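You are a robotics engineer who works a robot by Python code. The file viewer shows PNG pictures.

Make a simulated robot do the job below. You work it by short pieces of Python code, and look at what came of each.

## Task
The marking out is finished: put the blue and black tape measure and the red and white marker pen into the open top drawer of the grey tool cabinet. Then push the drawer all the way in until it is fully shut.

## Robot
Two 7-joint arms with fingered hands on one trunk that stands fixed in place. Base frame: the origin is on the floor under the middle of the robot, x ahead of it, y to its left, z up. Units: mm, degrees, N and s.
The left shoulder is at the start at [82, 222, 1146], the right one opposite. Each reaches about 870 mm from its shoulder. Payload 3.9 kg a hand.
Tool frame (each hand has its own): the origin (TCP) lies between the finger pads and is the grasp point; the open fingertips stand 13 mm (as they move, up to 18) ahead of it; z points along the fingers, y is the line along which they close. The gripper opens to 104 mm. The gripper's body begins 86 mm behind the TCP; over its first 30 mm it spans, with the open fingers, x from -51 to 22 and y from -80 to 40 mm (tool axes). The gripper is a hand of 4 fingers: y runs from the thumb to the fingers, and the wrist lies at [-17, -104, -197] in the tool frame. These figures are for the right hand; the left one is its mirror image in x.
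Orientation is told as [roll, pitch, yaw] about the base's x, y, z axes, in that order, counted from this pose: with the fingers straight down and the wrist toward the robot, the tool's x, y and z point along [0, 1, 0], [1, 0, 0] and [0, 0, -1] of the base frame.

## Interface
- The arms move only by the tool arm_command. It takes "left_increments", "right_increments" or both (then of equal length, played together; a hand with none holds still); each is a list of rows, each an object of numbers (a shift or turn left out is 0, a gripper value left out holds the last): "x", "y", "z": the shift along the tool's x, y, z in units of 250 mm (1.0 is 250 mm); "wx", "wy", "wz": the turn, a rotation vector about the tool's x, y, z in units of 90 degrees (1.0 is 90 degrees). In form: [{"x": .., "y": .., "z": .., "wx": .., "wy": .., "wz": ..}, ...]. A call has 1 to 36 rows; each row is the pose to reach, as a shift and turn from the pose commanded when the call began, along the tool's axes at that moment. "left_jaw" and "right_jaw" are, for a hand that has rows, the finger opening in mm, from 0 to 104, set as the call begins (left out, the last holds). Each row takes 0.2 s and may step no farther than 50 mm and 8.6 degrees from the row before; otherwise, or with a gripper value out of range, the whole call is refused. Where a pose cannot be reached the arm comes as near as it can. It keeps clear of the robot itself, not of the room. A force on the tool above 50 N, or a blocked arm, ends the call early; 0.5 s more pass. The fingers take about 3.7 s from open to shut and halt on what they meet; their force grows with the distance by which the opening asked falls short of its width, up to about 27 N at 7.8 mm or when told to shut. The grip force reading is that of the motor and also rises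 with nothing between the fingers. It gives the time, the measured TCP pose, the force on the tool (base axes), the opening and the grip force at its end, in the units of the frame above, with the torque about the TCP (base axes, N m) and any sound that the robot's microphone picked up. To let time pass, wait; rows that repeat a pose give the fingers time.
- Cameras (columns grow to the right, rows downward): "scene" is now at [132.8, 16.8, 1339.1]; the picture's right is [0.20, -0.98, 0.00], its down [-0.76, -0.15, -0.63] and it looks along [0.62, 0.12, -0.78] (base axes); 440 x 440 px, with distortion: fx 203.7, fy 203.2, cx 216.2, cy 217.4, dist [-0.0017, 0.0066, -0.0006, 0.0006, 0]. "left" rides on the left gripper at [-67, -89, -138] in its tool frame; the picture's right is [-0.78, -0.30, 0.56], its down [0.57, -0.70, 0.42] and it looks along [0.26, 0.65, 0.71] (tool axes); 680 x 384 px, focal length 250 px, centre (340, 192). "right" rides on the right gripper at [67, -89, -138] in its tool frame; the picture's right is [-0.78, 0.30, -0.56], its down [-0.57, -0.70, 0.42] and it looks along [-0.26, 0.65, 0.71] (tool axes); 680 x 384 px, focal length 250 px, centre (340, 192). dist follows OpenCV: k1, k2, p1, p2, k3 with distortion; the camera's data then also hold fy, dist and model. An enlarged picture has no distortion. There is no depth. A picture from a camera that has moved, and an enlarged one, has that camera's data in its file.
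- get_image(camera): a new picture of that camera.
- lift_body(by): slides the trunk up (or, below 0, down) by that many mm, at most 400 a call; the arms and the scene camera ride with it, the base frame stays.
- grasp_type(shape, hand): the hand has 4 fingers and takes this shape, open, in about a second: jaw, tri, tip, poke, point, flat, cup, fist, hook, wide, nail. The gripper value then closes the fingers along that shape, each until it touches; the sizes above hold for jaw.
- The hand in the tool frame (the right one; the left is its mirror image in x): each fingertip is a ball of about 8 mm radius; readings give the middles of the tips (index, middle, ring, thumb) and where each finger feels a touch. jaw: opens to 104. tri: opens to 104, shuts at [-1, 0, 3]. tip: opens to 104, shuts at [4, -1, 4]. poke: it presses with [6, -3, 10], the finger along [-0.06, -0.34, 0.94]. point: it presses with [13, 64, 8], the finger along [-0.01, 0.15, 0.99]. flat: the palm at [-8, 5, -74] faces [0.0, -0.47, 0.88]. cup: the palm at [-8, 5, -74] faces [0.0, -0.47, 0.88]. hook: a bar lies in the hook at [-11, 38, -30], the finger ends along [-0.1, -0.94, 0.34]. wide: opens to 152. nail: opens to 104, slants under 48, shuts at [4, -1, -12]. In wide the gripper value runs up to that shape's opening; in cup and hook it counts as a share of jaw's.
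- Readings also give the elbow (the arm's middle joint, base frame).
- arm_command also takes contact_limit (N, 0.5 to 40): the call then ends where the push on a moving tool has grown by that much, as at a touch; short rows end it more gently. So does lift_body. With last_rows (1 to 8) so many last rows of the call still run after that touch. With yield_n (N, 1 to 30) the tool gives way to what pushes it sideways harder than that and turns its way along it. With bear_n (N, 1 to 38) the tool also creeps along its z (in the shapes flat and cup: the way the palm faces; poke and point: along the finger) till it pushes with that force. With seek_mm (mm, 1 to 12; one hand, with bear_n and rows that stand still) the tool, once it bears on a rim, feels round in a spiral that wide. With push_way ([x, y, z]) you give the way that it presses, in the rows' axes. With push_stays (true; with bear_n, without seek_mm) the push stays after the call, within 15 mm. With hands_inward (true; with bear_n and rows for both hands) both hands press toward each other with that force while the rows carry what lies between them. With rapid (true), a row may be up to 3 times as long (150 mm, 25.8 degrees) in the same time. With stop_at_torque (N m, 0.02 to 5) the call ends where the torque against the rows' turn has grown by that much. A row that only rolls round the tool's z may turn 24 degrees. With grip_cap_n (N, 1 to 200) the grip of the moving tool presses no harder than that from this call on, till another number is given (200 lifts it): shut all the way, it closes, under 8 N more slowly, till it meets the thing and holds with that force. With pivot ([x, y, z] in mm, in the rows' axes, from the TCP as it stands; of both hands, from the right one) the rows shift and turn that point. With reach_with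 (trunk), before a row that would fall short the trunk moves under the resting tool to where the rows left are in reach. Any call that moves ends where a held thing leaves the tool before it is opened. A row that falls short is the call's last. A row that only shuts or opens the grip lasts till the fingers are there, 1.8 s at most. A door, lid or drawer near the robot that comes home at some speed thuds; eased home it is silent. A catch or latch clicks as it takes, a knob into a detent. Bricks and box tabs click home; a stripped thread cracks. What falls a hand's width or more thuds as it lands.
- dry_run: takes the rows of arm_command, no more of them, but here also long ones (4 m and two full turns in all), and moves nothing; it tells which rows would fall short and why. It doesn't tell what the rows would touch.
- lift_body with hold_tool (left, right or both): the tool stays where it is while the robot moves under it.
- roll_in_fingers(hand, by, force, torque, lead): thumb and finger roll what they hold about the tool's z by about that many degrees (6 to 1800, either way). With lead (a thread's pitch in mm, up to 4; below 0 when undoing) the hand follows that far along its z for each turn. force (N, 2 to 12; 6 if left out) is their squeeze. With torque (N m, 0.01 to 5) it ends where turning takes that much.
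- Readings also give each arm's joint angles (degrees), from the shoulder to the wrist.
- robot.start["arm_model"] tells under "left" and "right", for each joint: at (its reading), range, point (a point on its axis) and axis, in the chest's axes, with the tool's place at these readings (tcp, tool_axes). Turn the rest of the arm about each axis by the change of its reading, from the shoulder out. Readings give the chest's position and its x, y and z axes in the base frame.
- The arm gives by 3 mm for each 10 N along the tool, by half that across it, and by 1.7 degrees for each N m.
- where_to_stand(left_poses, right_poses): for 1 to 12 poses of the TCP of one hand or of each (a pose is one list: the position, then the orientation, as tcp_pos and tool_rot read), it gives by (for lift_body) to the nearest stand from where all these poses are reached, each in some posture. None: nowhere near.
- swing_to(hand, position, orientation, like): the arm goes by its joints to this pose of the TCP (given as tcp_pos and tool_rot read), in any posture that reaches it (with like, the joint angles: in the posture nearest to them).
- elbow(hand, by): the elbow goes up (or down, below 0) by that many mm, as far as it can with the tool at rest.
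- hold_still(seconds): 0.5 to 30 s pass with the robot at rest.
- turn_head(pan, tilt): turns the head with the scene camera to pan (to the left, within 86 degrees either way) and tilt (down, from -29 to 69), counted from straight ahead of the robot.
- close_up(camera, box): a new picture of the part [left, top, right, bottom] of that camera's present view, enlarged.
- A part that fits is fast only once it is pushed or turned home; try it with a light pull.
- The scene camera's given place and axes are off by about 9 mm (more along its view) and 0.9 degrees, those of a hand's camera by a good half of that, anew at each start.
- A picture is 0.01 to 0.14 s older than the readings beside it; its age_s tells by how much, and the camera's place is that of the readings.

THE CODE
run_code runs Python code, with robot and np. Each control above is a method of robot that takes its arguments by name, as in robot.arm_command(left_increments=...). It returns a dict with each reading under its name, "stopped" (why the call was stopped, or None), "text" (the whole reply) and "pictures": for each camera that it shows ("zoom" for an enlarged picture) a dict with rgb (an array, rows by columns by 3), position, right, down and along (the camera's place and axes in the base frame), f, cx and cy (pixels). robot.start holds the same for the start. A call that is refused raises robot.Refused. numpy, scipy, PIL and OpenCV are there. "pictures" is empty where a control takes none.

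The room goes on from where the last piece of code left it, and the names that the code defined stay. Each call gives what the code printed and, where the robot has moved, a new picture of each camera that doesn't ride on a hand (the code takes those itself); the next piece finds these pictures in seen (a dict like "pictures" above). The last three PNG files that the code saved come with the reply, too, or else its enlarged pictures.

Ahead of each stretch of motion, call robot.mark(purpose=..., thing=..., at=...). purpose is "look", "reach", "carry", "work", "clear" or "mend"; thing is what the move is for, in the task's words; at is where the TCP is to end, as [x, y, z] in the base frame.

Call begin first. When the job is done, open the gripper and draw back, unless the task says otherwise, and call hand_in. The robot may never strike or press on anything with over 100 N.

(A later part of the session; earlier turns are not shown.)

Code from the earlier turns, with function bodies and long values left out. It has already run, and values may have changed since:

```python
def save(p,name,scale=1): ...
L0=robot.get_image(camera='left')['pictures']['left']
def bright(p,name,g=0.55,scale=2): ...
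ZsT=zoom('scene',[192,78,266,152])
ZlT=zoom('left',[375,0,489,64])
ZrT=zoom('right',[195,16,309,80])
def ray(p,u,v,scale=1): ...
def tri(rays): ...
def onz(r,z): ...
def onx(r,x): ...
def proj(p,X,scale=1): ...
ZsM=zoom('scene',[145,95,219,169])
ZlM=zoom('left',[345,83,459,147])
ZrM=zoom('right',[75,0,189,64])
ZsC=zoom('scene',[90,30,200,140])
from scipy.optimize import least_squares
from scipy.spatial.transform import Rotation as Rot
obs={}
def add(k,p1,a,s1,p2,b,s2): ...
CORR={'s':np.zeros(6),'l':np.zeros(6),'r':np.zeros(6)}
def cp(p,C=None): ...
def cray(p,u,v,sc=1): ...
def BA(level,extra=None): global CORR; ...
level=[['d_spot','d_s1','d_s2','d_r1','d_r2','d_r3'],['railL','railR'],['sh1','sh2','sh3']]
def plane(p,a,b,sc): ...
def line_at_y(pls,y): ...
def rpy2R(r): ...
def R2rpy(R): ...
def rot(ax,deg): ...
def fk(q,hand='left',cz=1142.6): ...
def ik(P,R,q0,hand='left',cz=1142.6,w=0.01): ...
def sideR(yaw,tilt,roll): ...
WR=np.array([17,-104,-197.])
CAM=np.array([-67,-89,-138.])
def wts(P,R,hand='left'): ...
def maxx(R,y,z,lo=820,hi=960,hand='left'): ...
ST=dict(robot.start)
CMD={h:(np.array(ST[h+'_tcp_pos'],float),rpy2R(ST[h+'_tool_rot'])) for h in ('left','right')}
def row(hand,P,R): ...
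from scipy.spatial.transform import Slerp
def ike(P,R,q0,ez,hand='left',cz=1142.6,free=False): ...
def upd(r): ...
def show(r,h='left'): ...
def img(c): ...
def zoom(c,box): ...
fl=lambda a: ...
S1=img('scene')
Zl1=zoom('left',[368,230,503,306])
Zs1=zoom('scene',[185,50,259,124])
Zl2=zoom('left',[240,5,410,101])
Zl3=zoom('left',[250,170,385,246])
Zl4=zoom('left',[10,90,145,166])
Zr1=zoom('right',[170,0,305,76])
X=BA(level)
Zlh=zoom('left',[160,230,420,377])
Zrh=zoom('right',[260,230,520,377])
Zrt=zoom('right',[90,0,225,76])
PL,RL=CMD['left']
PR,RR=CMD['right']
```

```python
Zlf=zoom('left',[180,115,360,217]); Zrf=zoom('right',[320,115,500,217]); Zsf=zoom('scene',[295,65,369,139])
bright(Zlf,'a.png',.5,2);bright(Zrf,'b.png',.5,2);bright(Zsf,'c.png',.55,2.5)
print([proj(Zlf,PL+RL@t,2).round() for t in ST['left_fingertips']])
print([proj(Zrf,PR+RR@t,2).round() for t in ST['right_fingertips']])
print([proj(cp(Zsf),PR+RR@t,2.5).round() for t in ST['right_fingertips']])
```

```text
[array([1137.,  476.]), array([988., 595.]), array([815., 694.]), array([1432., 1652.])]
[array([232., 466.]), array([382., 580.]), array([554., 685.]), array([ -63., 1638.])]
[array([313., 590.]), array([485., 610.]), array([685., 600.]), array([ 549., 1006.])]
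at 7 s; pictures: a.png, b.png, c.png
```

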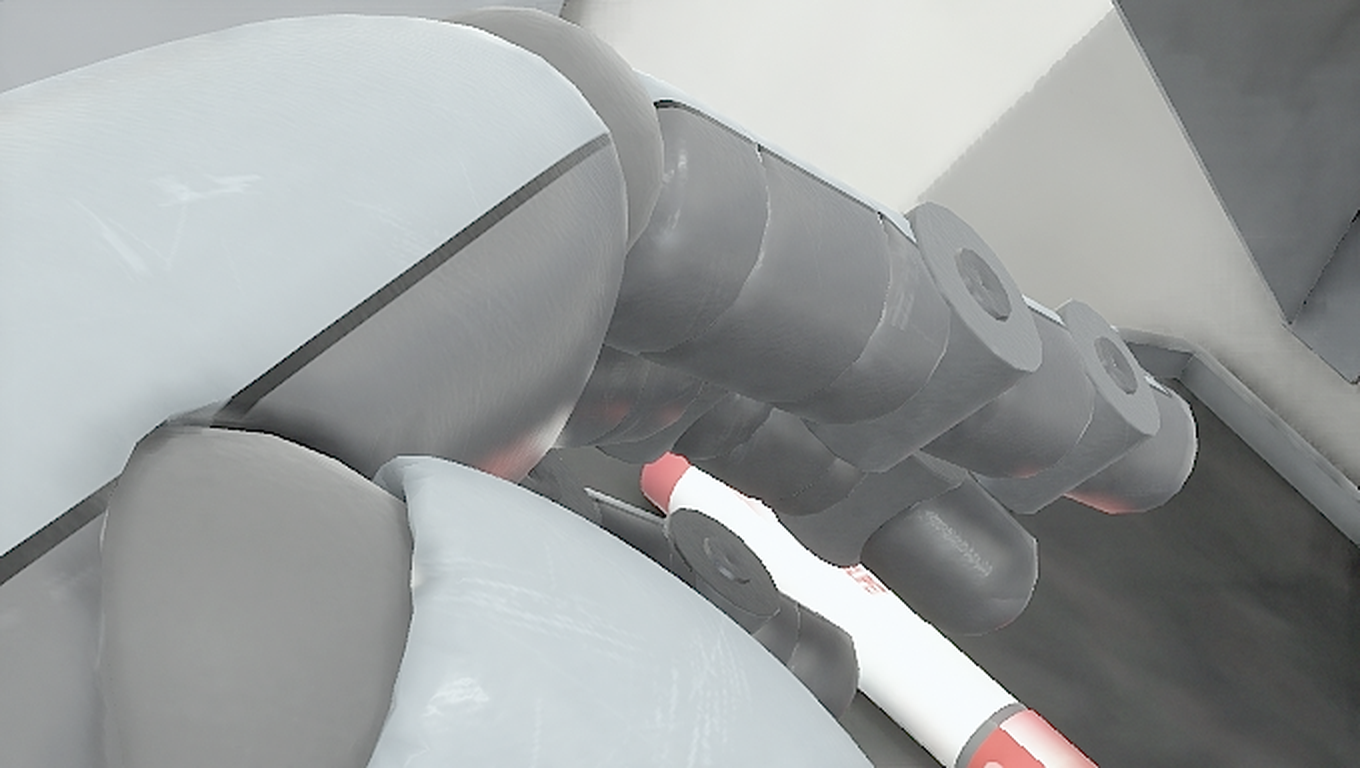

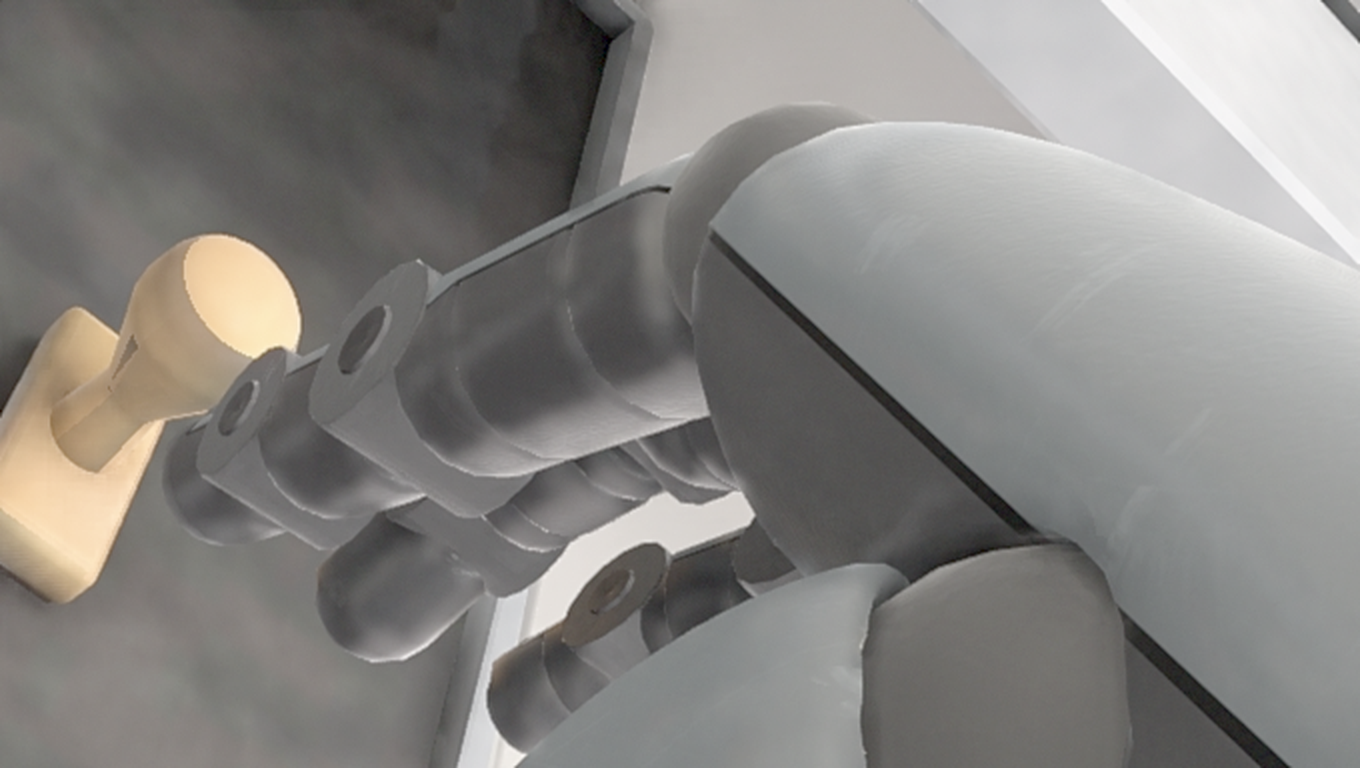

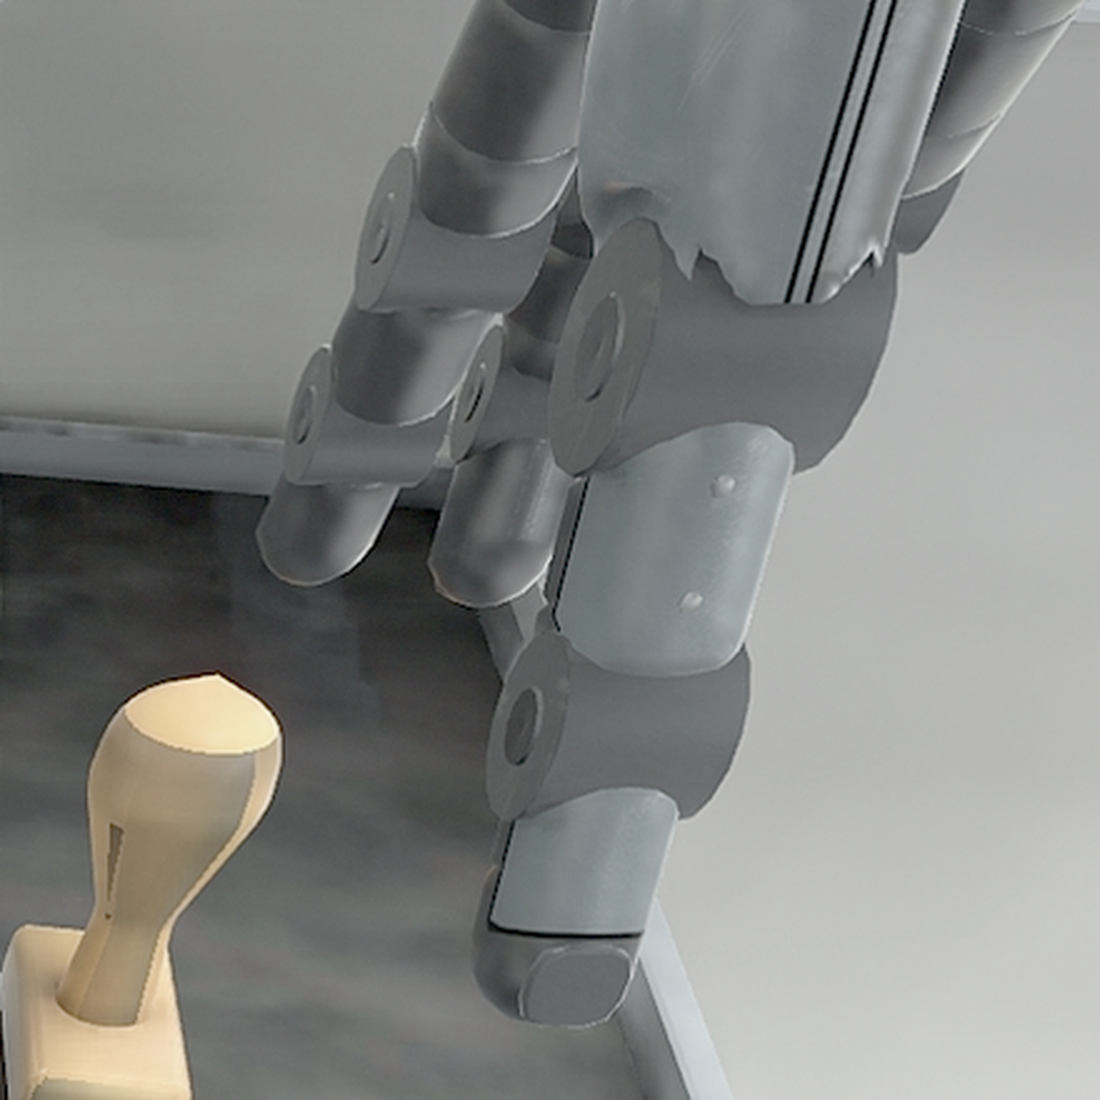

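```python
def orth(M): u,_,v=np.linalg.svd(M); return u@v
al=np.array([0.2655,0.6488,0.7131]);ri=np.array([-0.7762,-0.295,0.5573]); Ml=orth(np.array([ri,np.cross(al,ri),al]).T)
Mr=np.diag([-1,1,1.])@Ml@np.diag([-1,1,1.])
def own(p):
    q=dict(p); M=Ml if p['cam']=='l' else Mr
    q['position']=np.array([-67.2 if p['cam']=='l' else 67.2,-89.2,-137.8]); q['right'],q['down'],q['along']=M.T; q['own']=p['cam']; return q
oZlh,oZrh,oZlf,oZrf=map(own,(Zlh,Zrh,Zlf,Zrf))
Zrt['hand']=('l',)+CMD['left']; Zsf['hand']=('r',)+CMD['right']
hobs={'rv1':[(oZlh,814,485,2),(oZrh,531,482,2),(Zrt,643,308,2),(Zsf,722,486,2.5)],
'rv2':[(oZlh,895,541,2),(oZrh,458,532,2),(Zrt,761,370,2),(Zsf,691,602,2.5)],
'td1':[(oZlh,849,238,2),(oZrh,498,258,2),(Zrt,542,42,2),(Zsf,596,349,2.5)],
'td2':[(oZlh,1070,451,2),(oZrh,296,448,2),(Zrt,921,291,2),(Zsf,520,727,2.5)],
'id1':[(oZlf,985,284,2),(oZrf,362,340,2),(Zsf,380,228,2.5)],
'id2':[(oZlf,1117,364,2),(oZrf,236,407,2),(Zsf,303,416,2.5)],
'pl1':[(oZlf,607,137,2),(oZrf,712,233,2)],'pl2':[(oZlf,228,410,2),(oZrf,1022,527,2)],
'bi':[(oZlf,1128,447,2),(oZrf,228,481,2),(Zsf,313,532,2.5)],
'bm':[(oZlf,973,570,2),(oZrf,381,598,2),(Zsf,488,550,2.5)],
'bt':[(oZlh,1112,588,2),(oZrh,260,570,2),(Zrt,1066,460,2),(Zsf,552,945,2.5)]}
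H0={'rv1':[0,-68,-35],'rv2':[0,-68,-25],'td1':[12,-55,-55],'td2':[10,-60,-25],'id1':[22,50,-40],'id2':[20,58,-18],'pl1':[25,10,-80],'pl2':[22,-20,-95],'bi':[12.3,59.3,3.3],'bm':[-10.7,59.7,3.9],'bt':[0.2,-59.7,0.7]}
def vk(p): return (p['cam'],)+tuple(np.round(p['position']/4).astype(int))
def BA2(level,extra=None,verbose=True):
    global CORR,VC
    keys=list(obs); hk=list(hobs)
    views=sorted({vk(o[0]) for k in keys for o in obs[k]}|{vk(Zrt),vk(Zsf)})+['hl','hr']
    X0=np.array([tri([cray(*o) for o in obs[k]])[0] for k in keys])
    nv=len(views)
    def res(x,det=False):
        C={'s':x[:6],'l':x[6:12],'r':x[12:18]}; V=dict(zip(views,x[18:18+6*nv].reshape(-1,6)))
        XX=dict(zip(keys+hk,x[18+6*nv:].reshape(-1,3)))
        r=list(x[:6]/[5,5,9,.52,.52,.52])+list(x[6:12]/[3,3,4,.35,.35,.35])+list(x[12:18]/[3,3,4,.35,.35,.35])
        for v in views: r+=list(V[v]/[.7,.7,.7,.1,.1,.1])
        D={};cache={}
        def cam(p):
            if id(p) not in cache: cache[id(p)]=cp(p,{p['cam']:C[p['cam']]+(0 if 'own' in p else V[vk(p)])})
            return cache[id(p)]
        for k in keys:
            D[k]=[]
            for p,u,v,sc in obs[k]:
                e=(proj(cam(p),XX[k],sc)-[u,v]); r+=list(e/1.5); D[k].append(round(float(np.hypot(*e)),1))
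        for k in hk:
            D[k]=[]; ball=k[0]=='b'
            r+=list((XX[k]-H0[k])/(1.2 if ball else 30))
            for p,u,v,sc in hobs[k]:
                h=p['own'] if 'own' in p else p['hand'][0]
                Q=XX[k]*([-1,1,1] if h=='l' else 1)
                if 'own' not in p: Q=p['hand'][1]+V['h'+h][:3]+p['hand'][2]@Q
                e=(proj(cam(p),Q,sc)-[u,v]); r+=list(e/(7 if ball else 3)); D[k].append(round(float(np.hypot(*e)),1))
        for g in level:
            zs=np.array([XX[k][2] for k in g]); r+=list((zs-zs.mean())/0.5)
        if extra: r+=extra(XX)
        return (XX,D,V) if det else np.array(r)
    sol=least_squares(res,np.r_[CORR['s'],CORR['l'],CORR['r'],np.zeros(6*nv),X0.ravel(),np.array([H0[k] for k in hk],float).ravel()],loss='soft_l1',f_scale=2,max_nfev=25,x_scale='jac')
    x=sol.x; CORR={'s':x[:6],'l':x[6:12],'r':x[12:18]}
    XX,D,VC=res(x,True)
    sd=np.sqrt(np.diag(np.linalg.inv(sol.jac.T@sol.jac)))[18+6*nv:].reshape(-1,3)
    if verbose:
        for i,k in enumerate(keys+hk): print(k,XX[k].round(1),sd[i].round(1),D[k])
        for v in VC: print(v[0],VC[v].round(2))
    print({k:v.round(2) for k,v in CORR.items()},sol.cost)
    return XX
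X=BA2(level)
def cray(p,u,v,sc=1): return ray(cpv(p),u,v,sc)
def cpv(p): return cp(p,{p['cam']:CORR[p['cam']]+(0 if 'own' in p else VC.get(vk(p),0))})
```

```text
labTL [ 909.9  141.5 1021.6] [2.2 0.9 2. ] [0.2, 1.2, 1.1, 0.5]
labTR [ 907.8  103.5 1021.9] [2.2 0.9 2. ] [1.1, 0.7, 1.3, 1.5, 0.8, 0.8]
labBR [908.8 103.5 998.9] [2.3 0.9 2.1] [2.1, 0.7, 1.7, 2.6, 1.2, 1.4]
labBL [910.7 141.4 998.6] [2.2 1.  2.1] [1.8, 0.5, 1.0, 1.7, 1.7]
clipL [798.3 246.1 986.2] [1.7 1.1 2. ] [2.1, 1.1, 2.7, 3.3]
clipR [808.6 208.2 985.9] [1.8 1.  2. ] [0.2, 0.6, 0.2, 0.4]
rimFLin [584.  420.3 982.8] [1.2 1.6 2. ] [1.2, 2.7, 0.7]
d_spot [587.2 328.4 868.5] [1.6 1.5 2.5] [0.2, 0.2]
d_s1 [564.  348.4 868.5] [1.5 1.6 2.5] [0.6, 0.8]
d_s2 [537.7 336.9 868.5] [1.5 1.5 2.5] [0.7, 1.0]
railL [576.4 406.4 947.5] [1.5 1.7 2.3] [1.2, 1.7]
frontscr [334.6 246.2 944.5] [1.5 1.3 2.4] [0.2, 0.5]
lock [ 577.8 -186.9  956.1] [1.5 1.6 2.3] [1.0, 1.1]
d_r1 [ 571.8 -139.7  868.4] [1.6 1.5 2.5] [0.6, 0.7]
d_r2 [ 466.7 -102.7  868.2] [1.6 1.3 2.5] [1.7, 0.8]
d_r3 [572.7 -42.  868.5] [1.5 1.1 2.5] [0.7, 0.8]
railR [ 581.1 -213.3  947.2] [1.6 1.8 2.3] [1.4, 1.5]
h1 [ 922.9  422.  1187.1] [2.3 1.6 1.5] [1.1, 0.7, 0.3]
h2 [ 923.5  382.9 1187.2] [2.2 1.5 1.5] [0.4, 0.2, 0.1]
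h3 [ 897.7  401.9 1164.4] [2.8 1.6 1.6] [0.1, 0.2]
b1 [ 921.5  441.  1209.7] [2.3 1.7 1.4] [0.7, 1.1, 0.4]
b2 [ 923.5  363.4 1209.9] [2.2 1.4 1.4] [1.1, 1.2, 0.3]
sh1 [ 872.6  440.6 1161.8] [2.6 1.7 1.6] [2.3, 1.6]
sh2 [ 874.   362.6 1161.8] [2.4 1.4 1.5] [0.8, 1.0]
matBL [1015.9  421.4  975.5] [4.  2.  2.7] [0.4, 0.5]
ch1 [ 872.7  294.  1185.5] [2.  1.1 1.4] [1.3, 1.3, 0.5]
sh3 [ 872.7  293.4 1162.4] [2.3 1.2 1.5] [1.1, 1.3]
yel1 [918.6  84.7 988.8] [2.5 1.  2.2] [0.9, 1.6, 1.5]
yel2 [936.1  83.8 989.5] [2.6 1.  2.2] [0.9, 1.4, 2.1]
cap [817.2 207.5 985.1] [2.4 1.4 2.3] [1.0, 1.5]
mend [787.  336.5 983.6] [1.9 1.3 2.1] [0.4, 0.8]
shelfTL [ 770.8  487.5 1158.2] [1.7 1.9 1.5] [0.1, 0.3]
shelfBL [ 771.6  487.2 1136.5] [1.7 1.9 1.5] [0.7, 0.7]
rv1 [  4.7 -52.6 -44. ] [1.1 0.9 1. ] [25.0, 5.7, 2.0, 6.1]
rv2 [  3.5 -55.6 -33.6] [1.1 0.9 1.1] [31.6, 3.5, 4.7, 11.7]
td1 [ 18.7 -40.8 -51.9] [1. 1. 1.] [23.1, 5.9, 6.1, 2.0]
td2 [ 14.4 -52.3 -20.1] [1.  0.9 1. ] [32.9, 3.6, 3.6, 1.9]
id1 [ 24.3  49.8 -37.4] [1.1 2.2 1.2] [25.1, 3.6, 8.9]
id2 [ 24.   58.4 -13.6] [1.  2.  1.3] [23.0, 3.1, 10.0]
pl1 [ 24.8  25.  -82.2] [ 7.6 17.1  8.4] [17.2, 19.4]
pl2 [  21.3  -15.3 -103.5] [6.5 9.1 4.3] [9.3, 22.6]
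bi [15.6 63.6  1.9] [1.1 1.9 1.1] [21.3, 10.4, 4.7]
bm [-8.1 64.2  2.6] [1.2 1.8 1.1] [18.7, 12.4, 1.8]
bt [  3.7 -59.    0.2] [1.1 0.9 0.9] [37.0, 5.4, 7.1, 3.8]
l [ 0.98 -0.46  0.36  0.02  0.07  0.08]
l [ 0.71 -0.61  0.71  0.07  0.07 -0.05]
r [ 0.17  0.62  0.23 -0.02  0.04 -0.02]
r [ 0.88  0.8  -0.46 -0.07  0.05  0.02]
s [-0.32  0.91  0.57  0.18 -0.04  0.09]
s [-0.11  0.11  0.19 -0.01 -0.02  0.  ]
h [ 0.68  0.98  4.44  0.   -0.   -0.  ]
h [ 2.72 -0.93  3.24 -0.    0.    0.  ]
{'s': array([  2.39,  -4.08, -13.97,   0.73,   0.62,  -0.46]), 'l': array([ 5.75, -3.86,  2.56,  0.35, -0.6 , -0.58]), 'r': array([-3.65, -7.4 , -2.85,  0.04,  0.89,  0.02])} 267.51873172017736
at 7 s; pictures: none, as the robot has not moved
```

```python
def cpx(p,c):
    M=np.array([p['right'],p['down'],p['along']]).T
    M2=M@Rot.from_rotvec(np.radians(c[3:6])).as_matrix()
    q=dict(p); q['position']=p['position']+M@c[:3]; q['right'],q['down'],q['along']=M2.T
    q['f']=p['f']*(1+c[6]/100)
    if 'fy' in p: q['fy']=p['fy']*(1+c[6]/100)
    return q
C7={k:np.zeros(7) for k in 'slr'}; VC={}
def cpv(p): return cpx(p,C7[p['cam']]+(0 if 'own' in p else np.r_[VC.get(vk(p),np.zeros(6)),0]))
def BA3(level,extra=None,verbose=True,fs=1.5,vs=(.7,.1),bs=2.0):
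    global C7,VC
    keys=list(obs); hk=list(hobs)
    views=sorted({vk(o[0]) for k in keys for o in obs[k]}|{vk(Zrt),vk(Zsf)})+['hl','hr']
    X0=np.array([tri([cray(*o) for o in obs[k]])[0] for k in keys])
    nv=len(views)
    def res(x,det=False):
        C={'s':x[:7],'l':x[7:14],'r':x[14:21]}; V=dict(zip(views,x[21:21+6*nv].reshape(-1,6)))
        XX=dict(zip(keys+hk,x[21+6*nv:].reshape(-1,3)))
        r=list(x[:7]/[5,5,7,.52,.52,.52,fs])+list(x[7:14]/[3,3,3,.35,.35,.35,fs])+list(x[14:21]/[3,3,3,.35,.35,.35,fs])
        for v in views: r+=list(V[v]/([vs[0]]*3+[vs[1]]*3))
        D={};cache={}
        def cam(p):
            if id(p) not in cache: cache[id(p)]=cpx(p,C[p['cam']]+(0 if 'own' in p else np.r_[V[vk(p)],0]))
            return cache[id(p)]
        for k in keys:
            D[k]=[]
            for p,u,v,sc in obs[k]:
                e=(proj(cam(p),XX[k],sc)-[u,v]); r+=list(e/1.5); D[k].append(round(float(np.hypot(*e)),1))
        for k in hk:
            D[k]=[]; ball=k[0]=='b'
            r+=list((XX[k]-H0[k])/(bs if ball else 30))
            for p,u,v,sc in hobs[k]:
                h=p['own'] if 'own' in p else p['hand'][0]
                Q=XX[k]*([-1,1,1] if h=='l' else 1)
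                if 'own' not in p: Q=p['hand'][1]+V['h'+h][:3]+p['hand'][2]@Q
                e=(proj(cam(p),Q,sc)-[u,v]); r+=list(e/(8 if ball else 4)); D[k].append(round(float(np.hypot(*e)),1))
        for g in level:
            zs=np.array([XX[k][2] for k in g]); r+=list((zs-zs.mean())/0.5)
        if extra: r+=extra(XX)
        return (XX,D,V) if det else np.array(r)
    sol=least_squares(res,np.r_[C7['s'],C7['l'],C7['r'],np.zeros(6*nv),X0.ravel(),np.array([H0[k] for k in hk],float).ravel()],method='lm',max_nfev=4000)
    x=sol.x; C7={'s':x[:7],'l':x[7:14],'r':x[14:21]}
    XX,D,VC=res(x,True)
    sd=np.sqrt(np.diag(np.linalg.inv(sol.jac.T@sol.jac)))[21+6*nv:].reshape(-1,3)
    if verbose:
        for i,k in enumerate(keys+hk): print(k,XX[k].round(1),sd[i].round(1),D[k])
        for v in VC: print(v[0],VC[v].round(2))
    print({k:v.round(2) for k,v in C7.items()},sol.cost)
    return XX
X=BA3(level)
```

```text
labTL [ 918.9  143.9 1008.5] [2.  0.8 1.7] [0.9, 0.7, 0.3, 0.2]
labTR [ 916.8  105.2 1008.8] [2.1 0.8 1.7] [0.2, 0.6, 0.4, 0.8, 0.4, 0.4]
labBR [917.4 105.2 985.4] [2.1 0.8 1.8] [1.3, 0.1, 1.0, 2.0, 0.5, 1.3]
labBL [919.4 144.  985.2] [2.1 0.8 1.8] [0.7, 0.6, 0.6, 1.3, 1.0]
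clipL [804.9 251.2 973.8] [1.5 0.9 1.6] [0.3, 0.9, 1.1, 1.6]
clipR [815.5 212.5 973.1] [1.6 0.8 1.7] [1.2, 0.2, 0.9, 0.5]
rimFLin [587.7 429.7 971.6] [1.1 1.3 1.6] [1.2, 1.2, 0.2]
d_spot [590.3 336.1 854.4] [1.5 1.2 2.1] [0.9, 1.0]
d_s1 [566.8 356.7 854.4] [1.5 1.3 2.1] [0.2, 0.2]
d_s2 [540.  345.1 854.4] [1.5 1.2 2.1] [0.1, 0.1]
railL [580.1 415.6 935. ] [1.5 1.4 1.9] [1.0, 1.0]
frontscr [333.3 253.1 932.1] [1.3 1.1 2.1] [0.0, 0.0]
lock [ 578.4 -190.1  943.9] [1.6 1.5 2.1] [0.0, 0.0]
d_r1 [ 571.9 -141.8  854.5] [1.7 1.3 2.1] [0.3, 0.2]
d_r2 [ 464.9 -104.2  854.4] [1.5 1.2 2.1] [0.7, 0.5]
d_r3 [573.  -42.4 854.5] [1.6 1.  2.1] [0.6, 0.3]
railR [ 581.6 -217.   934.7] [1.6 1.6 1.9] [0.9, 0.7]
h1 [ 933.8  429.  1177.7] [2.  1.4 1.3] [1.6, 1.0, 0.6]
h2 [ 934.1  389.1 1177.7] [2.  1.2 1.3] [0.5, 0.2, 0.3]
h3 [ 907.5  408.6 1154.8] [2.6 1.4 1.4] [0.2, 0.2]
b1 [ 932.6  448.3 1200.8] [2.1 1.4 1.3] [0.3, 1.2, 0.6]
b2 [ 934.2  369.2 1200.8] [2.  1.2 1.2] [1.1, 1.4, 0.4]
sh1 [ 882.4  448.3 1152.3] [2.4 1.5 1.3] [1.7, 1.7]
sh2 [ 883.5  368.7 1152.1] [2.2 1.2 1.3] [1.0, 1.2]
matBL [1026.2  428.5  962.2] [4.  1.8 2.6] [0.6, 0.7]
ch1 [ 882.   298.8 1176.1] [1.7 0.9 1.1] [1.1, 0.9, 0.3]
sh3 [ 882.1  298.4 1152.5] [2.1 1.  1.3] [0.7, 0.8]
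yel1 [927.2  86.1 975. ] [2.3 0.8 1.9] [0.8, 1.0, 0.8]
yel2 [944.9  85.1 975.7] [2.5 0.8 1.9] [1.2, 2.0, 2.6]
cap [825.3 212.4 971.4] [2.2 1.2 2. ] [0.1, 0.1]
mend [794.3 343.1 970.9] [1.8 1.  1.8] [0.8, 1.3]
shelfTL [ 779.5  497.  1149.4] [1.6 1.6 1.3] [0.4, 0.2]
shelfBL [ 780.2  496.8 1127.2] [1.6 1.6 1.3] [0.9, 0.6]
rv1 [  3.7 -54.2 -43.9] [1.  0.8 1. ] [0.8, 0.3, 1.0, 0.8]
rv2 [  2.9 -57.5 -34.1] [1.  0.8 1. ] [1.2, 0.6, 1.1, 1.8]
td1 [ 17.2 -42.8 -51.6] [0.9 0.9 1.1] [1.7, 3.0, 1.6, 2.2]
td2 [ 12.5 -53.5 -19.1] [0.9 0.8 1.1] [0.9, 0.5, 1.9, 1.4]
id1 [ 22.6  43.6 -36.8] [1.  1.8 1.2] [1.2, 1.2, 0.1]
id2 [ 21.8  53.3 -12.6] [0.9 1.7 1.3] [1.0, 1.2, 0.4]
pl1 [ 24.6  14.1 -82.9] [3.3 7.5 3.8] [2.0, 2.1]
pl2 [  22.2  -23.2 -102.5] [3.6 4.9 2.4] [1.6, 1.8]
bi [13.3 60.1  3.3] [1.  1.4 1.2] [1.4, 1.4, 3.9]
bm [-9.8 60.4  3.8] [1.  1.4 1.2] [0.7, 3.0, 3.1]
bt [  2.  -60.1   0.8] [1.  0.9 1.1] [5.8, 2.2, 2.0, 1.7]
l [ 0.42 -0.5  -0.51  0.09  0.04  0.03]
l [-0.32 -0.13  0.74 -0.03 -0.08 -0.06]
r [-0.32  0.64  0.15 -0.04 -0.02 -0.08]
r [ 0.58  0.08 -0.11 -0.03  0.07  0.08]
s [ 0.15 -0.05 -0.24  0.01 -0.   -0.02]
s [-0.12  0.04  0.09 -0.    0.02  0.01]
h [0.2  0.27 0.41 0.   0.   0.  ]
h [ 0.    0.49 -0.35  0.    0.    0.  ]
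{'s': array([  1.42,  -0.76, -14.53,   0.29,   0.45,  -0.23,  -0.17]), 'l': array([ 2.8 ,  1.06,  9.2 ,  0.2 , -0.44, -0.21,  0.07]), 'r': array([-2.27, -3.68,  1.2 , -0.21,  0.34,  0.11,  0.08])} 36.108703905104846
at 7 s; pictures: none, as the robot has not moved
```

```python
PL,RL=CMD['left']
camp=PL+RL@CAM
print('cam',camp.round(),'top',[onx(cray(Zs1,655,300,2.5),x) for x in (545,560,575)],'disc top',[onx(cray(Zs1,400,222,2.5),x) for x in (500,520,540)],'wrist bottom',[onx(cray(S1,520,375,2.5),x) for x in (455,470)])
print('mat',tri([cray(Zl4,409,297,2),(np.array([589,428.5,0.]),np.array([0,0,1.]))]))
for nm,p,q in [('bl',Zl1,(348,310)),('br',Zl1,(715,692)),('L',Zl1,(440,165)),('R',Zl1,(884,497)),('top',Zl1,(830,178))]: print(nm,onx(cray(p,*q,2),922+(2 if nm in('bl','L') else -2 if nm!='top' else 0)))
print('button',tri([cray(ZsT,512,335,2),cray(ZlT,708,215,2),cray(ZrT,875,303,2),cray(Zl1,968,296,2)]))
xs=[920,925,930,933,936,939,942,945]
for yaw,tilt,roll in ((-18,18,10),(-21,18,10),(-24,18,10),(-27,18,10)):
    R=sideR(yaw,tilt,roll)
    rows=[row('left',[885,128,1008],R)]+[row('left',[x,125,1002],R) for x in xs]
    r=robot.dry_run(left_increments=rows); print(yaw,tilt,roll,(R@WR).round(),(R@CAM).round(),r['text'].split('\n')[0][:150])
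R=sideR(-21,18,10); q=np.array(ST['left_joint angles'])
for t in np.linspace(0,1,8):
    P=PL+(np.array([931,125,1002])-PL)*t; q,e=ik(P,R,q,cz=1063.4); pts=fk(q,cz=1063.4)[2]; print(P.round(),q.round(),round(e,1),pts[3].round())
```

```text
cam [ 572.   81. 1138.] top [array([ 545. ,   73.8, 1161.5]), array([ 560. ,   76. , 1157.5]), array([ 575. ,   78.1, 1153.5])] disc top [array([ 500. ,   94.7, 1178.6]), array([ 520. ,   99. , 1173.5]), array([ 540. ,  103.3, 1168.5])] wrist bottom [array([ 455. ,   94. , 1058.5]), array([ 470. ,   97.6, 1048.8])]
mat (array([589. , 428.5, 961.9]), [0.0, 0.0])
bl [924.  155.2 964.1]
br [920.   88.6 965.6]
L [924.  158.2 990.7]
R [ 920.    90.6 1001.6]
top [ 922.   119.7 1027.7]
button (array([ 936. ,  100.1, 1023.8]), [0.1, 0.4, 0.2, 0.4])
-18 18 10 [-217.  -45.   26.] [-138.  -67.   89.] left hand would fall short: row 4, 5, 6, 7, 8, 9 (row 4: joint 5 at its end (1 is at the shoulder); short by 6.0 mm and 0.0 degrees; no clear posture 
-21 18 10 [-219.  -34.   26.] [-141.  -59.   89.] left hand would fall short: row 5, 6, 7, 8, 9 (row 5: joint 5 at its end (1 is at the shoulder); short by 5.0 mm and 0.0 degrees; no clear posture rea
-24 18 10 [-221.  -22.   26.] [-144.  -52.   89.] left hand would fall short: row 6, 7, 8, 9 (row 6: joint 5 at its end (1 is at the shoulder); short by 4.0 mm and 0.0 degrees; no clear posture reache
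-27 18 10 [-222.  -11.   26.] [-147.  -44.   89.] left hand would fall short: row 7, 8, 9 (row 7: joint 5 at its end (1 is at the shoulder); short by 4.0 mm and 0.0 degrees; the last pose is in reach 
[ 707.  149. 1046.] [  99.   64.  -89.  107. -157.   78.  -11.] 0.0 [ 306.  388. 1177.]
[ 739.  145. 1039.] [  98.   60.  -89.   99. -158.   75.  -12.] 0.0 [ 320.  373. 1169.]
[ 771.  142. 1033.] [  97.   55.  -89.   91. -159.   71.  -13.] 0.0 [ 334.  356. 1160.]
[ 803.  138. 1027.] [  96.   50.  -88.   82. -159.   67.  -14.] 0.0 [ 347.  336. 1150.]
[ 835.  135. 1021.] [  95.   45.  -88.   71. -160.   62.  -16.] 0.0 [ 359.  313. 1138.]
[ 867.  132. 1014.] [  93.   38.  -87.   59. -160.   56.  -18.] 0.0 [ 370.  285. 1125.]
[ 899.  128. 1008.] [  92.   30.  -85.   43. -160.   49.  -22.] 0.0 [ 379.  247. 1108.]
[ 931.  125. 1002.] [  92.   12.  -74.    8. -164.   34.  -32.] 2.0 [ 375.  159. 1085.]
at 7 s; pictures: scene
```

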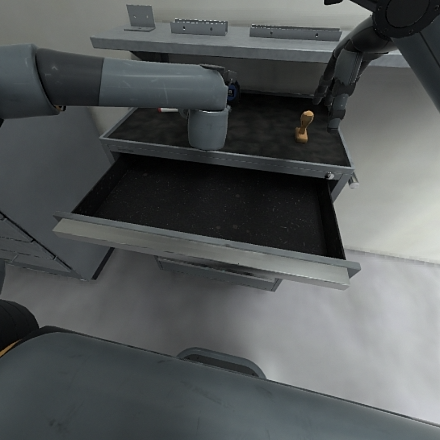

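```python
import re
def short(yaw,tilt,roll,dz,x=950):
    R=sideR(yaw,tilt,roll)
    rows=[row('left',[885,128,1008+dz],R),row('left',[x,125,1002+dz],R)]
    t=robot.dry_run(left_increments=rows)['text'].split('\n')[0]
    m=re.search(r'row 2: (.*?)[;(].*?short by ([\d.]+) mm and ([\d.]+)',t)
    return (x-float(m.group(2)),m.group(1)[:8]) if m else t[:40]
for yaw,tilt,roll in ((-22,18,10),(-22,14,0),(-26,18,10),(-26,16,5),(-26,14,0),(-26,22,15),(-30,18,10),(-35,18,10)):
    R=sideR(yaw,tilt,roll)
    print(yaw,tilt,roll,(R@CAM).round()[2],[short(yaw,tilt,roll,dz) for dz in (0,20,40,60)])
R=sideR(-26,18,10)
for cz in (1063,1043,1023):
  for qi in ([92,12,-74,15,-160,34,-32],[92,12,-120,15,-120,34,-20],[92,12,-140,20,-100,34,-20]):
    q,e=ik(np.array([950,125,1002.]),R,np.array(qi,float),cz=cz,w=0.003); print(cz,q.round(),round(950-e,1))
```

```text
-22 18 10 89.0 [(931.0, 'the arm '), (932.0, 'the arm '), (932.0, 'the arm '), (932.0, 'the arm ')]
-22 14 0 98.0 [(932.0, 'the arm '), (933.0, 'the arm '), (934.0, 'the arm '), (934.0, 'the arm ')]
-26 18 10 89.0 [(935.0, 'the arm '), (935.0, 'the arm '), (938.0, 'joint 5 '), (938.0, 'joint 5 ')]
-26 16 5 94.0 [(935.0, 'the arm '), (936.0, 'the arm '), (938.0, 'joint 5 '), (938.0, 'joint 5 ')]
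-26 14 0 98.0 [(935.0, 'the arm '), (938.0, 'joint 5 '), (939.0, 'joint 5 '), (938.0, 'joint 5 ')]
-26 22 15 87.0 [(933.0, 'the arm '), (934.0, 'the arm '), (935.0, 'the arm '), (935.0, 'the arm ')]
-30 18 10 89.0 [(938.0, 'joint 5 '), (940.0, 'joint 5 '), (940.0, 'the arm '), (940.0, 'the arm ')]
-35 18 10 89.0 [(939.0, 'the arm '), (940.0, 'the arm '), (940.0, 'the arm '), (940.0, 'the arm ')]
1063 [  91.   14.  -69.    8. -164.   26.  -37.] 935.2
1063 [  91.   14.  -69.    8. -164.   26.  -37.] 935.2
1063 [  91.   14.  -69.    8. -164.   26.  -37.] 935.2
1043 [  92.   15.  -65.    8. -164.   26.  -41.] 936.6
1043 [  92.   15.  -65.    8. -164.   26.  -41.] 936.6
1043 [  92.   15.  -65.    8. -164.   26.  -41.] 936.6
1023 [  93.   16.  -62.    8. -164.   27.  -45.] 937.3
1023 [  93.   16.  -62.    8. -164.   27.  -45.] 937.3
1023 [  93.   16.  -62.    8. -164.   27.  -45.] 937.3
at 7 s; pictures: scene
```

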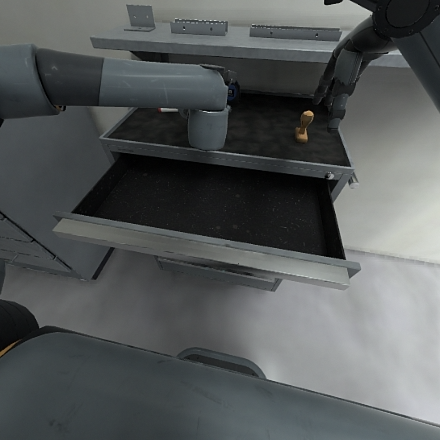

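```python
from scipy.interpolate import PchipInterpolator
def plan(hand,wps,step=30,astep=6.5,ease=True,nmin=1):
    P0,Ra=CMD[hand]
    Ps=[P0]+[np.array(w[0],float) for w in wps]; Rs=[Ra]+[w[1] for w in wps]
    d=[max(np.linalg.norm(Ps[i+1]-Ps[i])/step,np.degrees(Rot.from_matrix(Rs[i].T@Rs[i+1]).magnitude())/astep,1e-3) for i in range(len(wps))]
    T=np.r_[0,np.cumsum(d)]
    fp=PchipInterpolator(T,np.array(Ps)); sl=Slerp(T,Rot.from_matrix(Rs))
    n=max(nmin,int(np.ceil(T[-1]))+(2 if ease else 0))
    w=np.ones(n)
    if ease and n>=4: w[0]=w[-1]=.35; w[1]=w[-2]=.75
    ts=np.minimum(np.cumsum(w)/w.sum()*T[-1],T[-1])
    return [(fp(t),sl(t).as_matrix()) for t in ts]
def go(hand,wps,step=30,astep=6.5,ease=True,jaw=None,hold=0,dry=False,**kw):
    path=plan(hand,wps,step,astep,ease); path+= [path[-1]]*hold
    a={hand+'_increments':[row(hand,*p) for p in path]}
    if dry: return robot.dry_run(**a)['text']+' (%d rows)'%len(path)
    if jaw is not None: a[hand+'_jaw']=jaw
    r=upd(robot.arm_command(**a,**kw)); show(r,hand); return r
Rg=sideR(-25,18,10)
robot.mark(purpose='reach',thing='blue and black tape measure',at=[935,125,1002])
r=upd(robot.lift_body(by=-22))
r=go('left',[([795,127,1016],sideR(-23,18.5,10)),([872,126,1005],Rg)],step=22)
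L2=img('left');R2=img('right');Zs2=zoom('scene',[150,30,300,180])
bright(L2,'a.png',.6,2);bright(R2,'b.png',.6,2);bright(Zs2,'c.png',.7,2.5)
```

```text
time_s: 10.6
left_tcp_pos: [873.0, 126.7, 1003.2]
left_tool_rot: [-71.6, -10.1, 65.1]
left_force: [-0.5, -0.8, 0.6]
left_torque: [-0.01, 0.0, 0.01]
left_finger_gap: 103.7
left_gripper_force: 0.0
left_shape: jaw
left_fingertips: [[-12.3, 59.2, 3.6], [10.7, 59.2, 4.1], [34.4, 59.4, -0.1], [0.1, -59.7, 0.7]]
left_joint angles: [96.6, 39.1, -91.1, 57.5, -155.5, 50.5, -18.8]
left_elbow: [364.4, 282.3, 1115.8]
left joints allow a turn about the tool's z of: [30.0, -80.0]
trunk travel left (down, up): [-493.0, 447.0]
chest position: [0.3, 0.5, 1041.2]
at 11 s; pictures: scene, a.png, b.png, c.png
```

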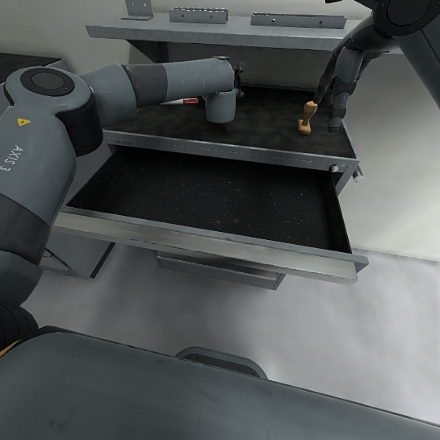

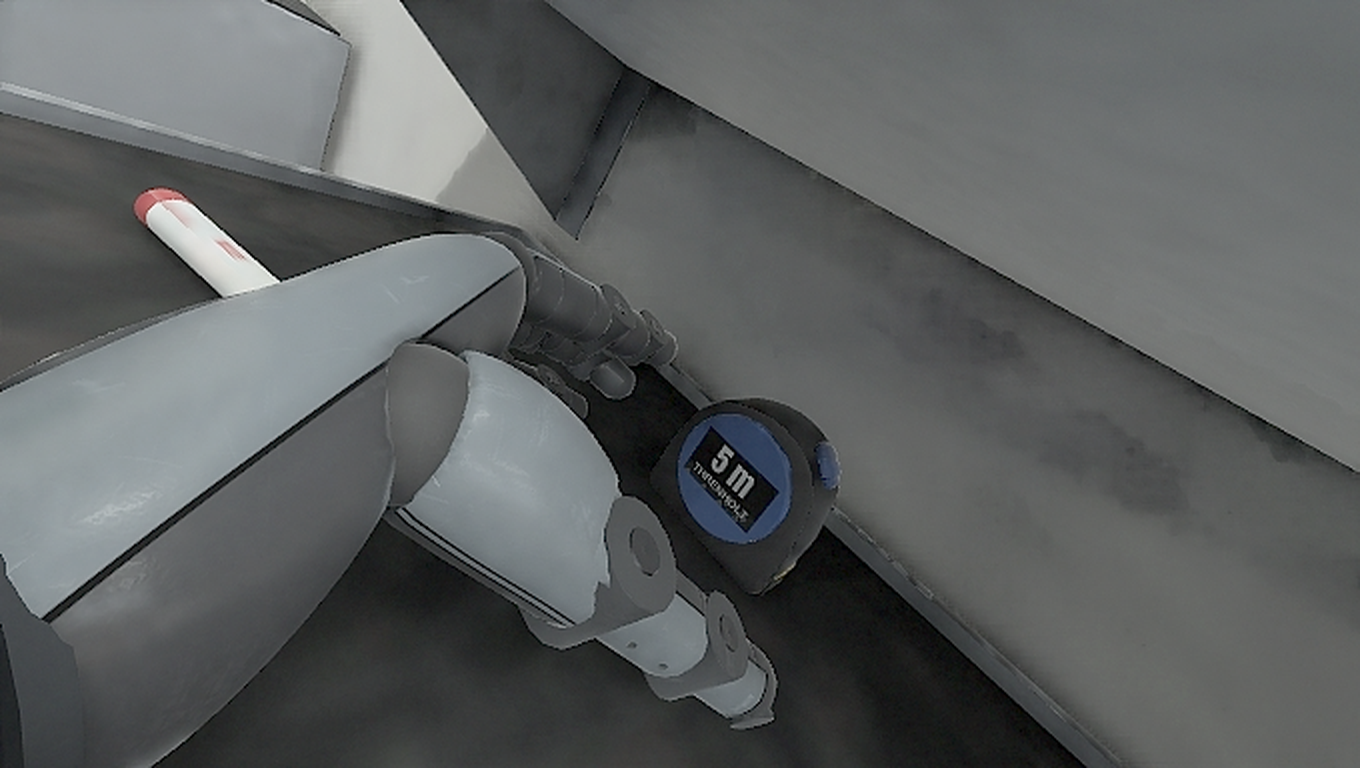

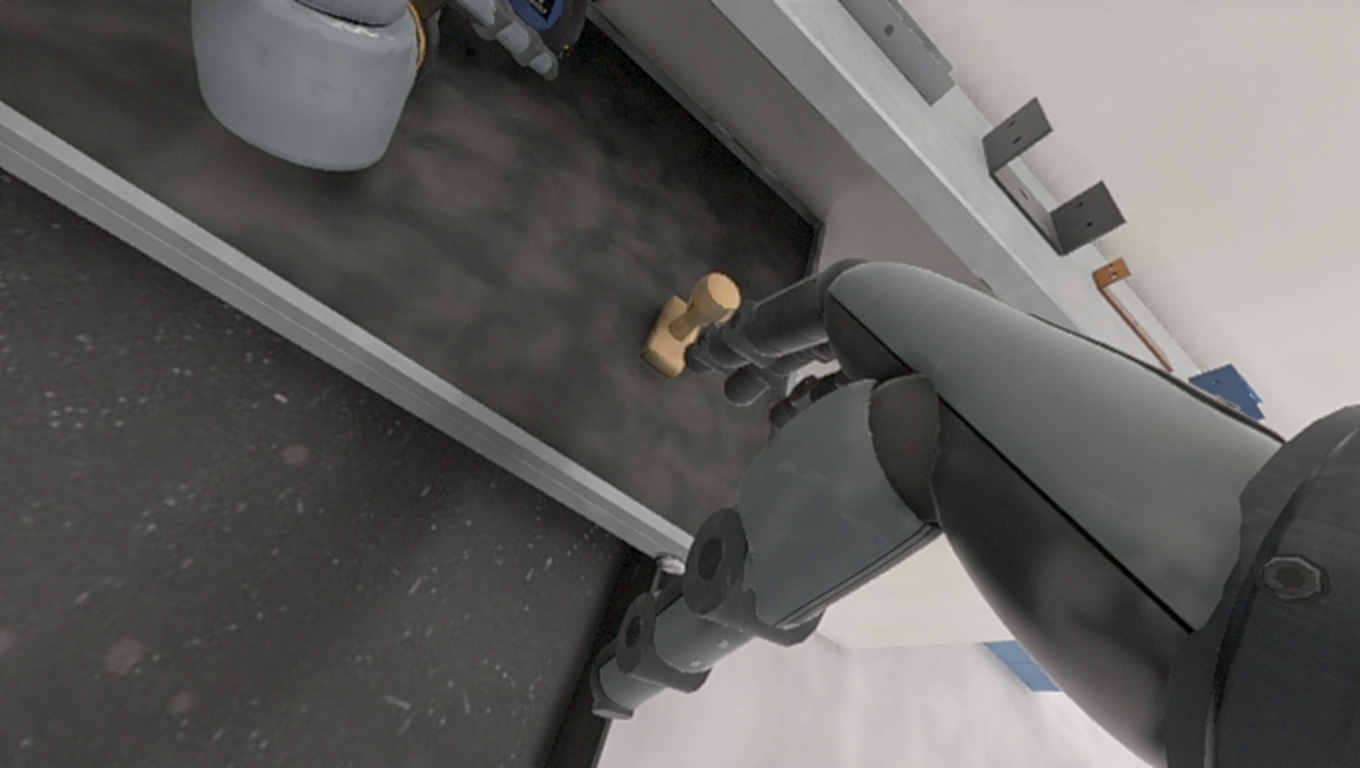

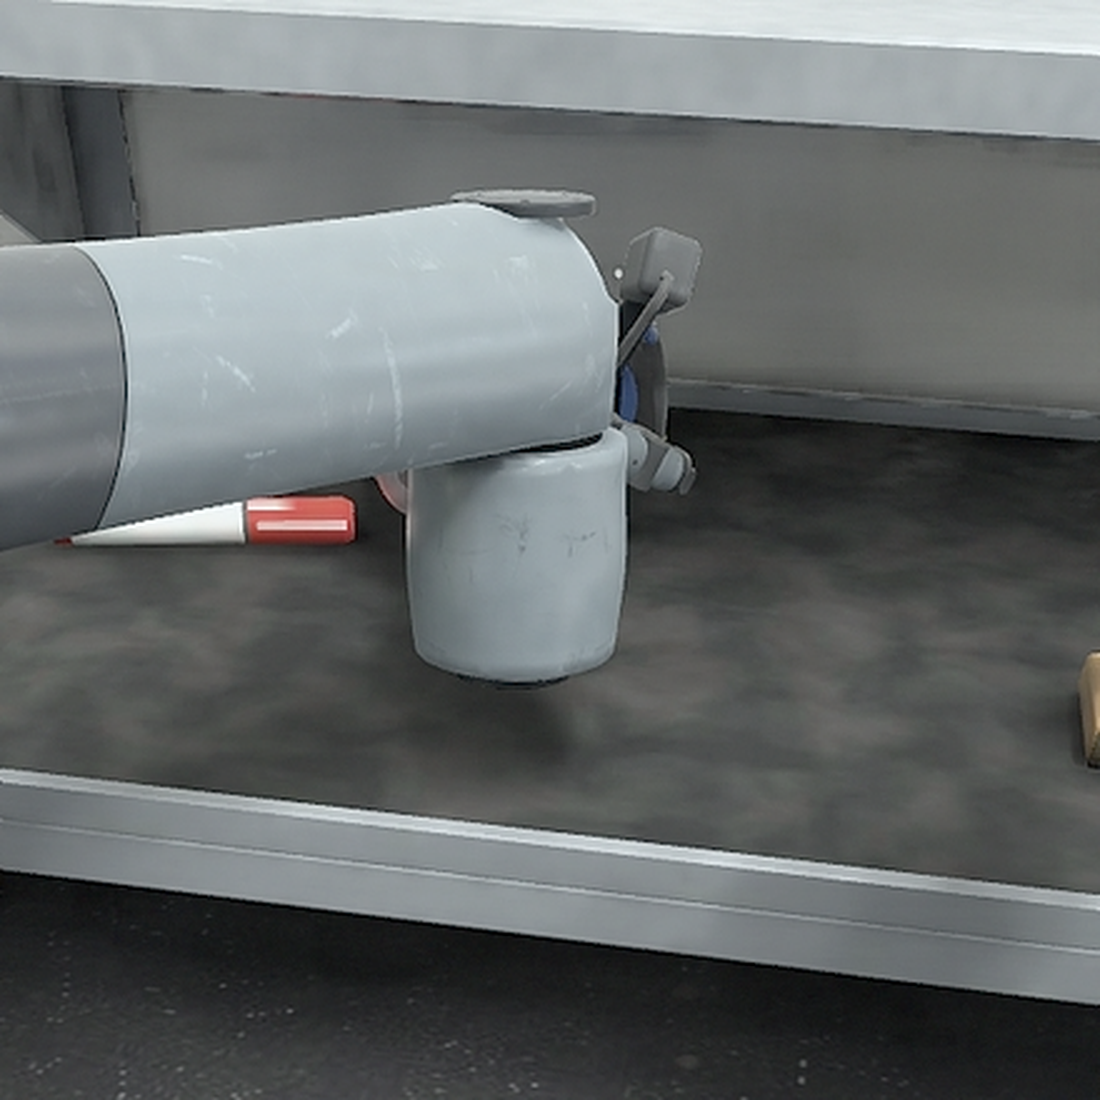

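```python
Zl5=zoom('left',[275,190,475,303]); bright(Zl5,'a.png',.55,2)
for k in ('labTL','labTR','labBR','labBL','yel1','yel2'): print(k,proj(cpv(Zl5),X[k],2).round())
print(go('left',[([935,125,1003],Rg)],step=8,dry=True))
```

```text
labTL [544. 163.]
labTR [777. 388.]
labBR [665. 528.]
labBL [450. 301.]
yel1 [769. 682.]
yel2 [831. 634.]
every row is in reach
left fingertips at the last pose, as now bent (base frame): [[964.0, 173.0, 1025.0], [961.0, 180.0, 1004.0], [952.0, 188.0, 982.0], [910.0, 71.0, 994.0]] (10 rows)
at 11 s; pictures: scene, a.png
```

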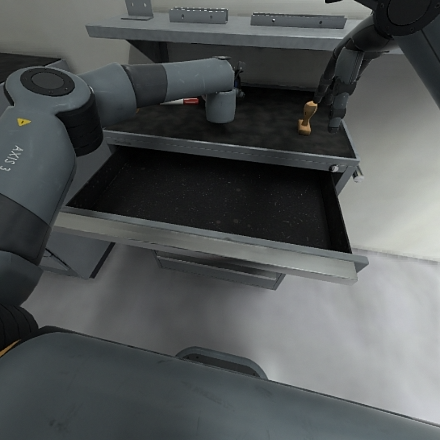

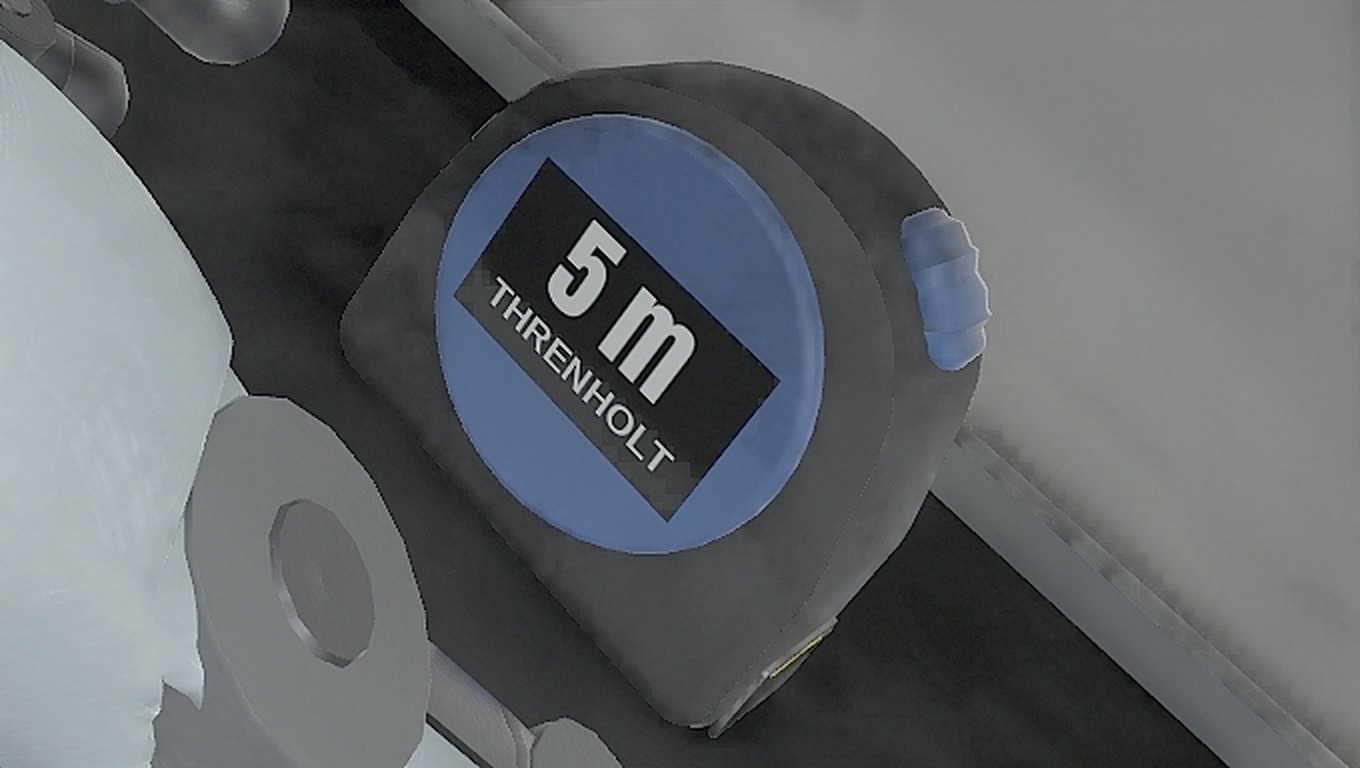

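```python
r=go('left',[([936,125,1002.5],Rg)],step=8,contact_limit=8)
L3=img('left'); Zl6=zoom('left',[220,130,520,384]); Zr2=zoom('right',[220,0,340,68])
bright(Zl6,'a.png',.55,2);bright(Zr2,'b.png',.55,2)
```

```text
time_s: 13.9
left_tcp_pos: [934.9, 124.7, 1004.5]
left_tool_rot: [-72.2, -10.0, 65.2]
left_force: [-0.2, -0.2, -0.5]
left_torque: [0.0, -0.01, -0.02]
left_finger_gap: 103.7
left_gripper_force: 0.1
left_shape: jaw
left_fingertips: [[-12.3, 59.2, 3.6], [10.7, 59.2, 4.1], [34.4, 59.4, -0.1], [0.1, -59.7, 0.7]]
left_joint angles: [93.3, 14.3, -72.0, 8.1, -159.2, 28.6, -38.6]
left_elbow: [378.1, 170.2, 1075.1]
left joints allow a turn about the tool's z of: [0.0, 0.0]
trunk travel left (down, up): [-493.0, 447.0]
chest position: [0.4, 0.2, 1040.9]
at 14 s; pictures: scene, a.png, b.png
```

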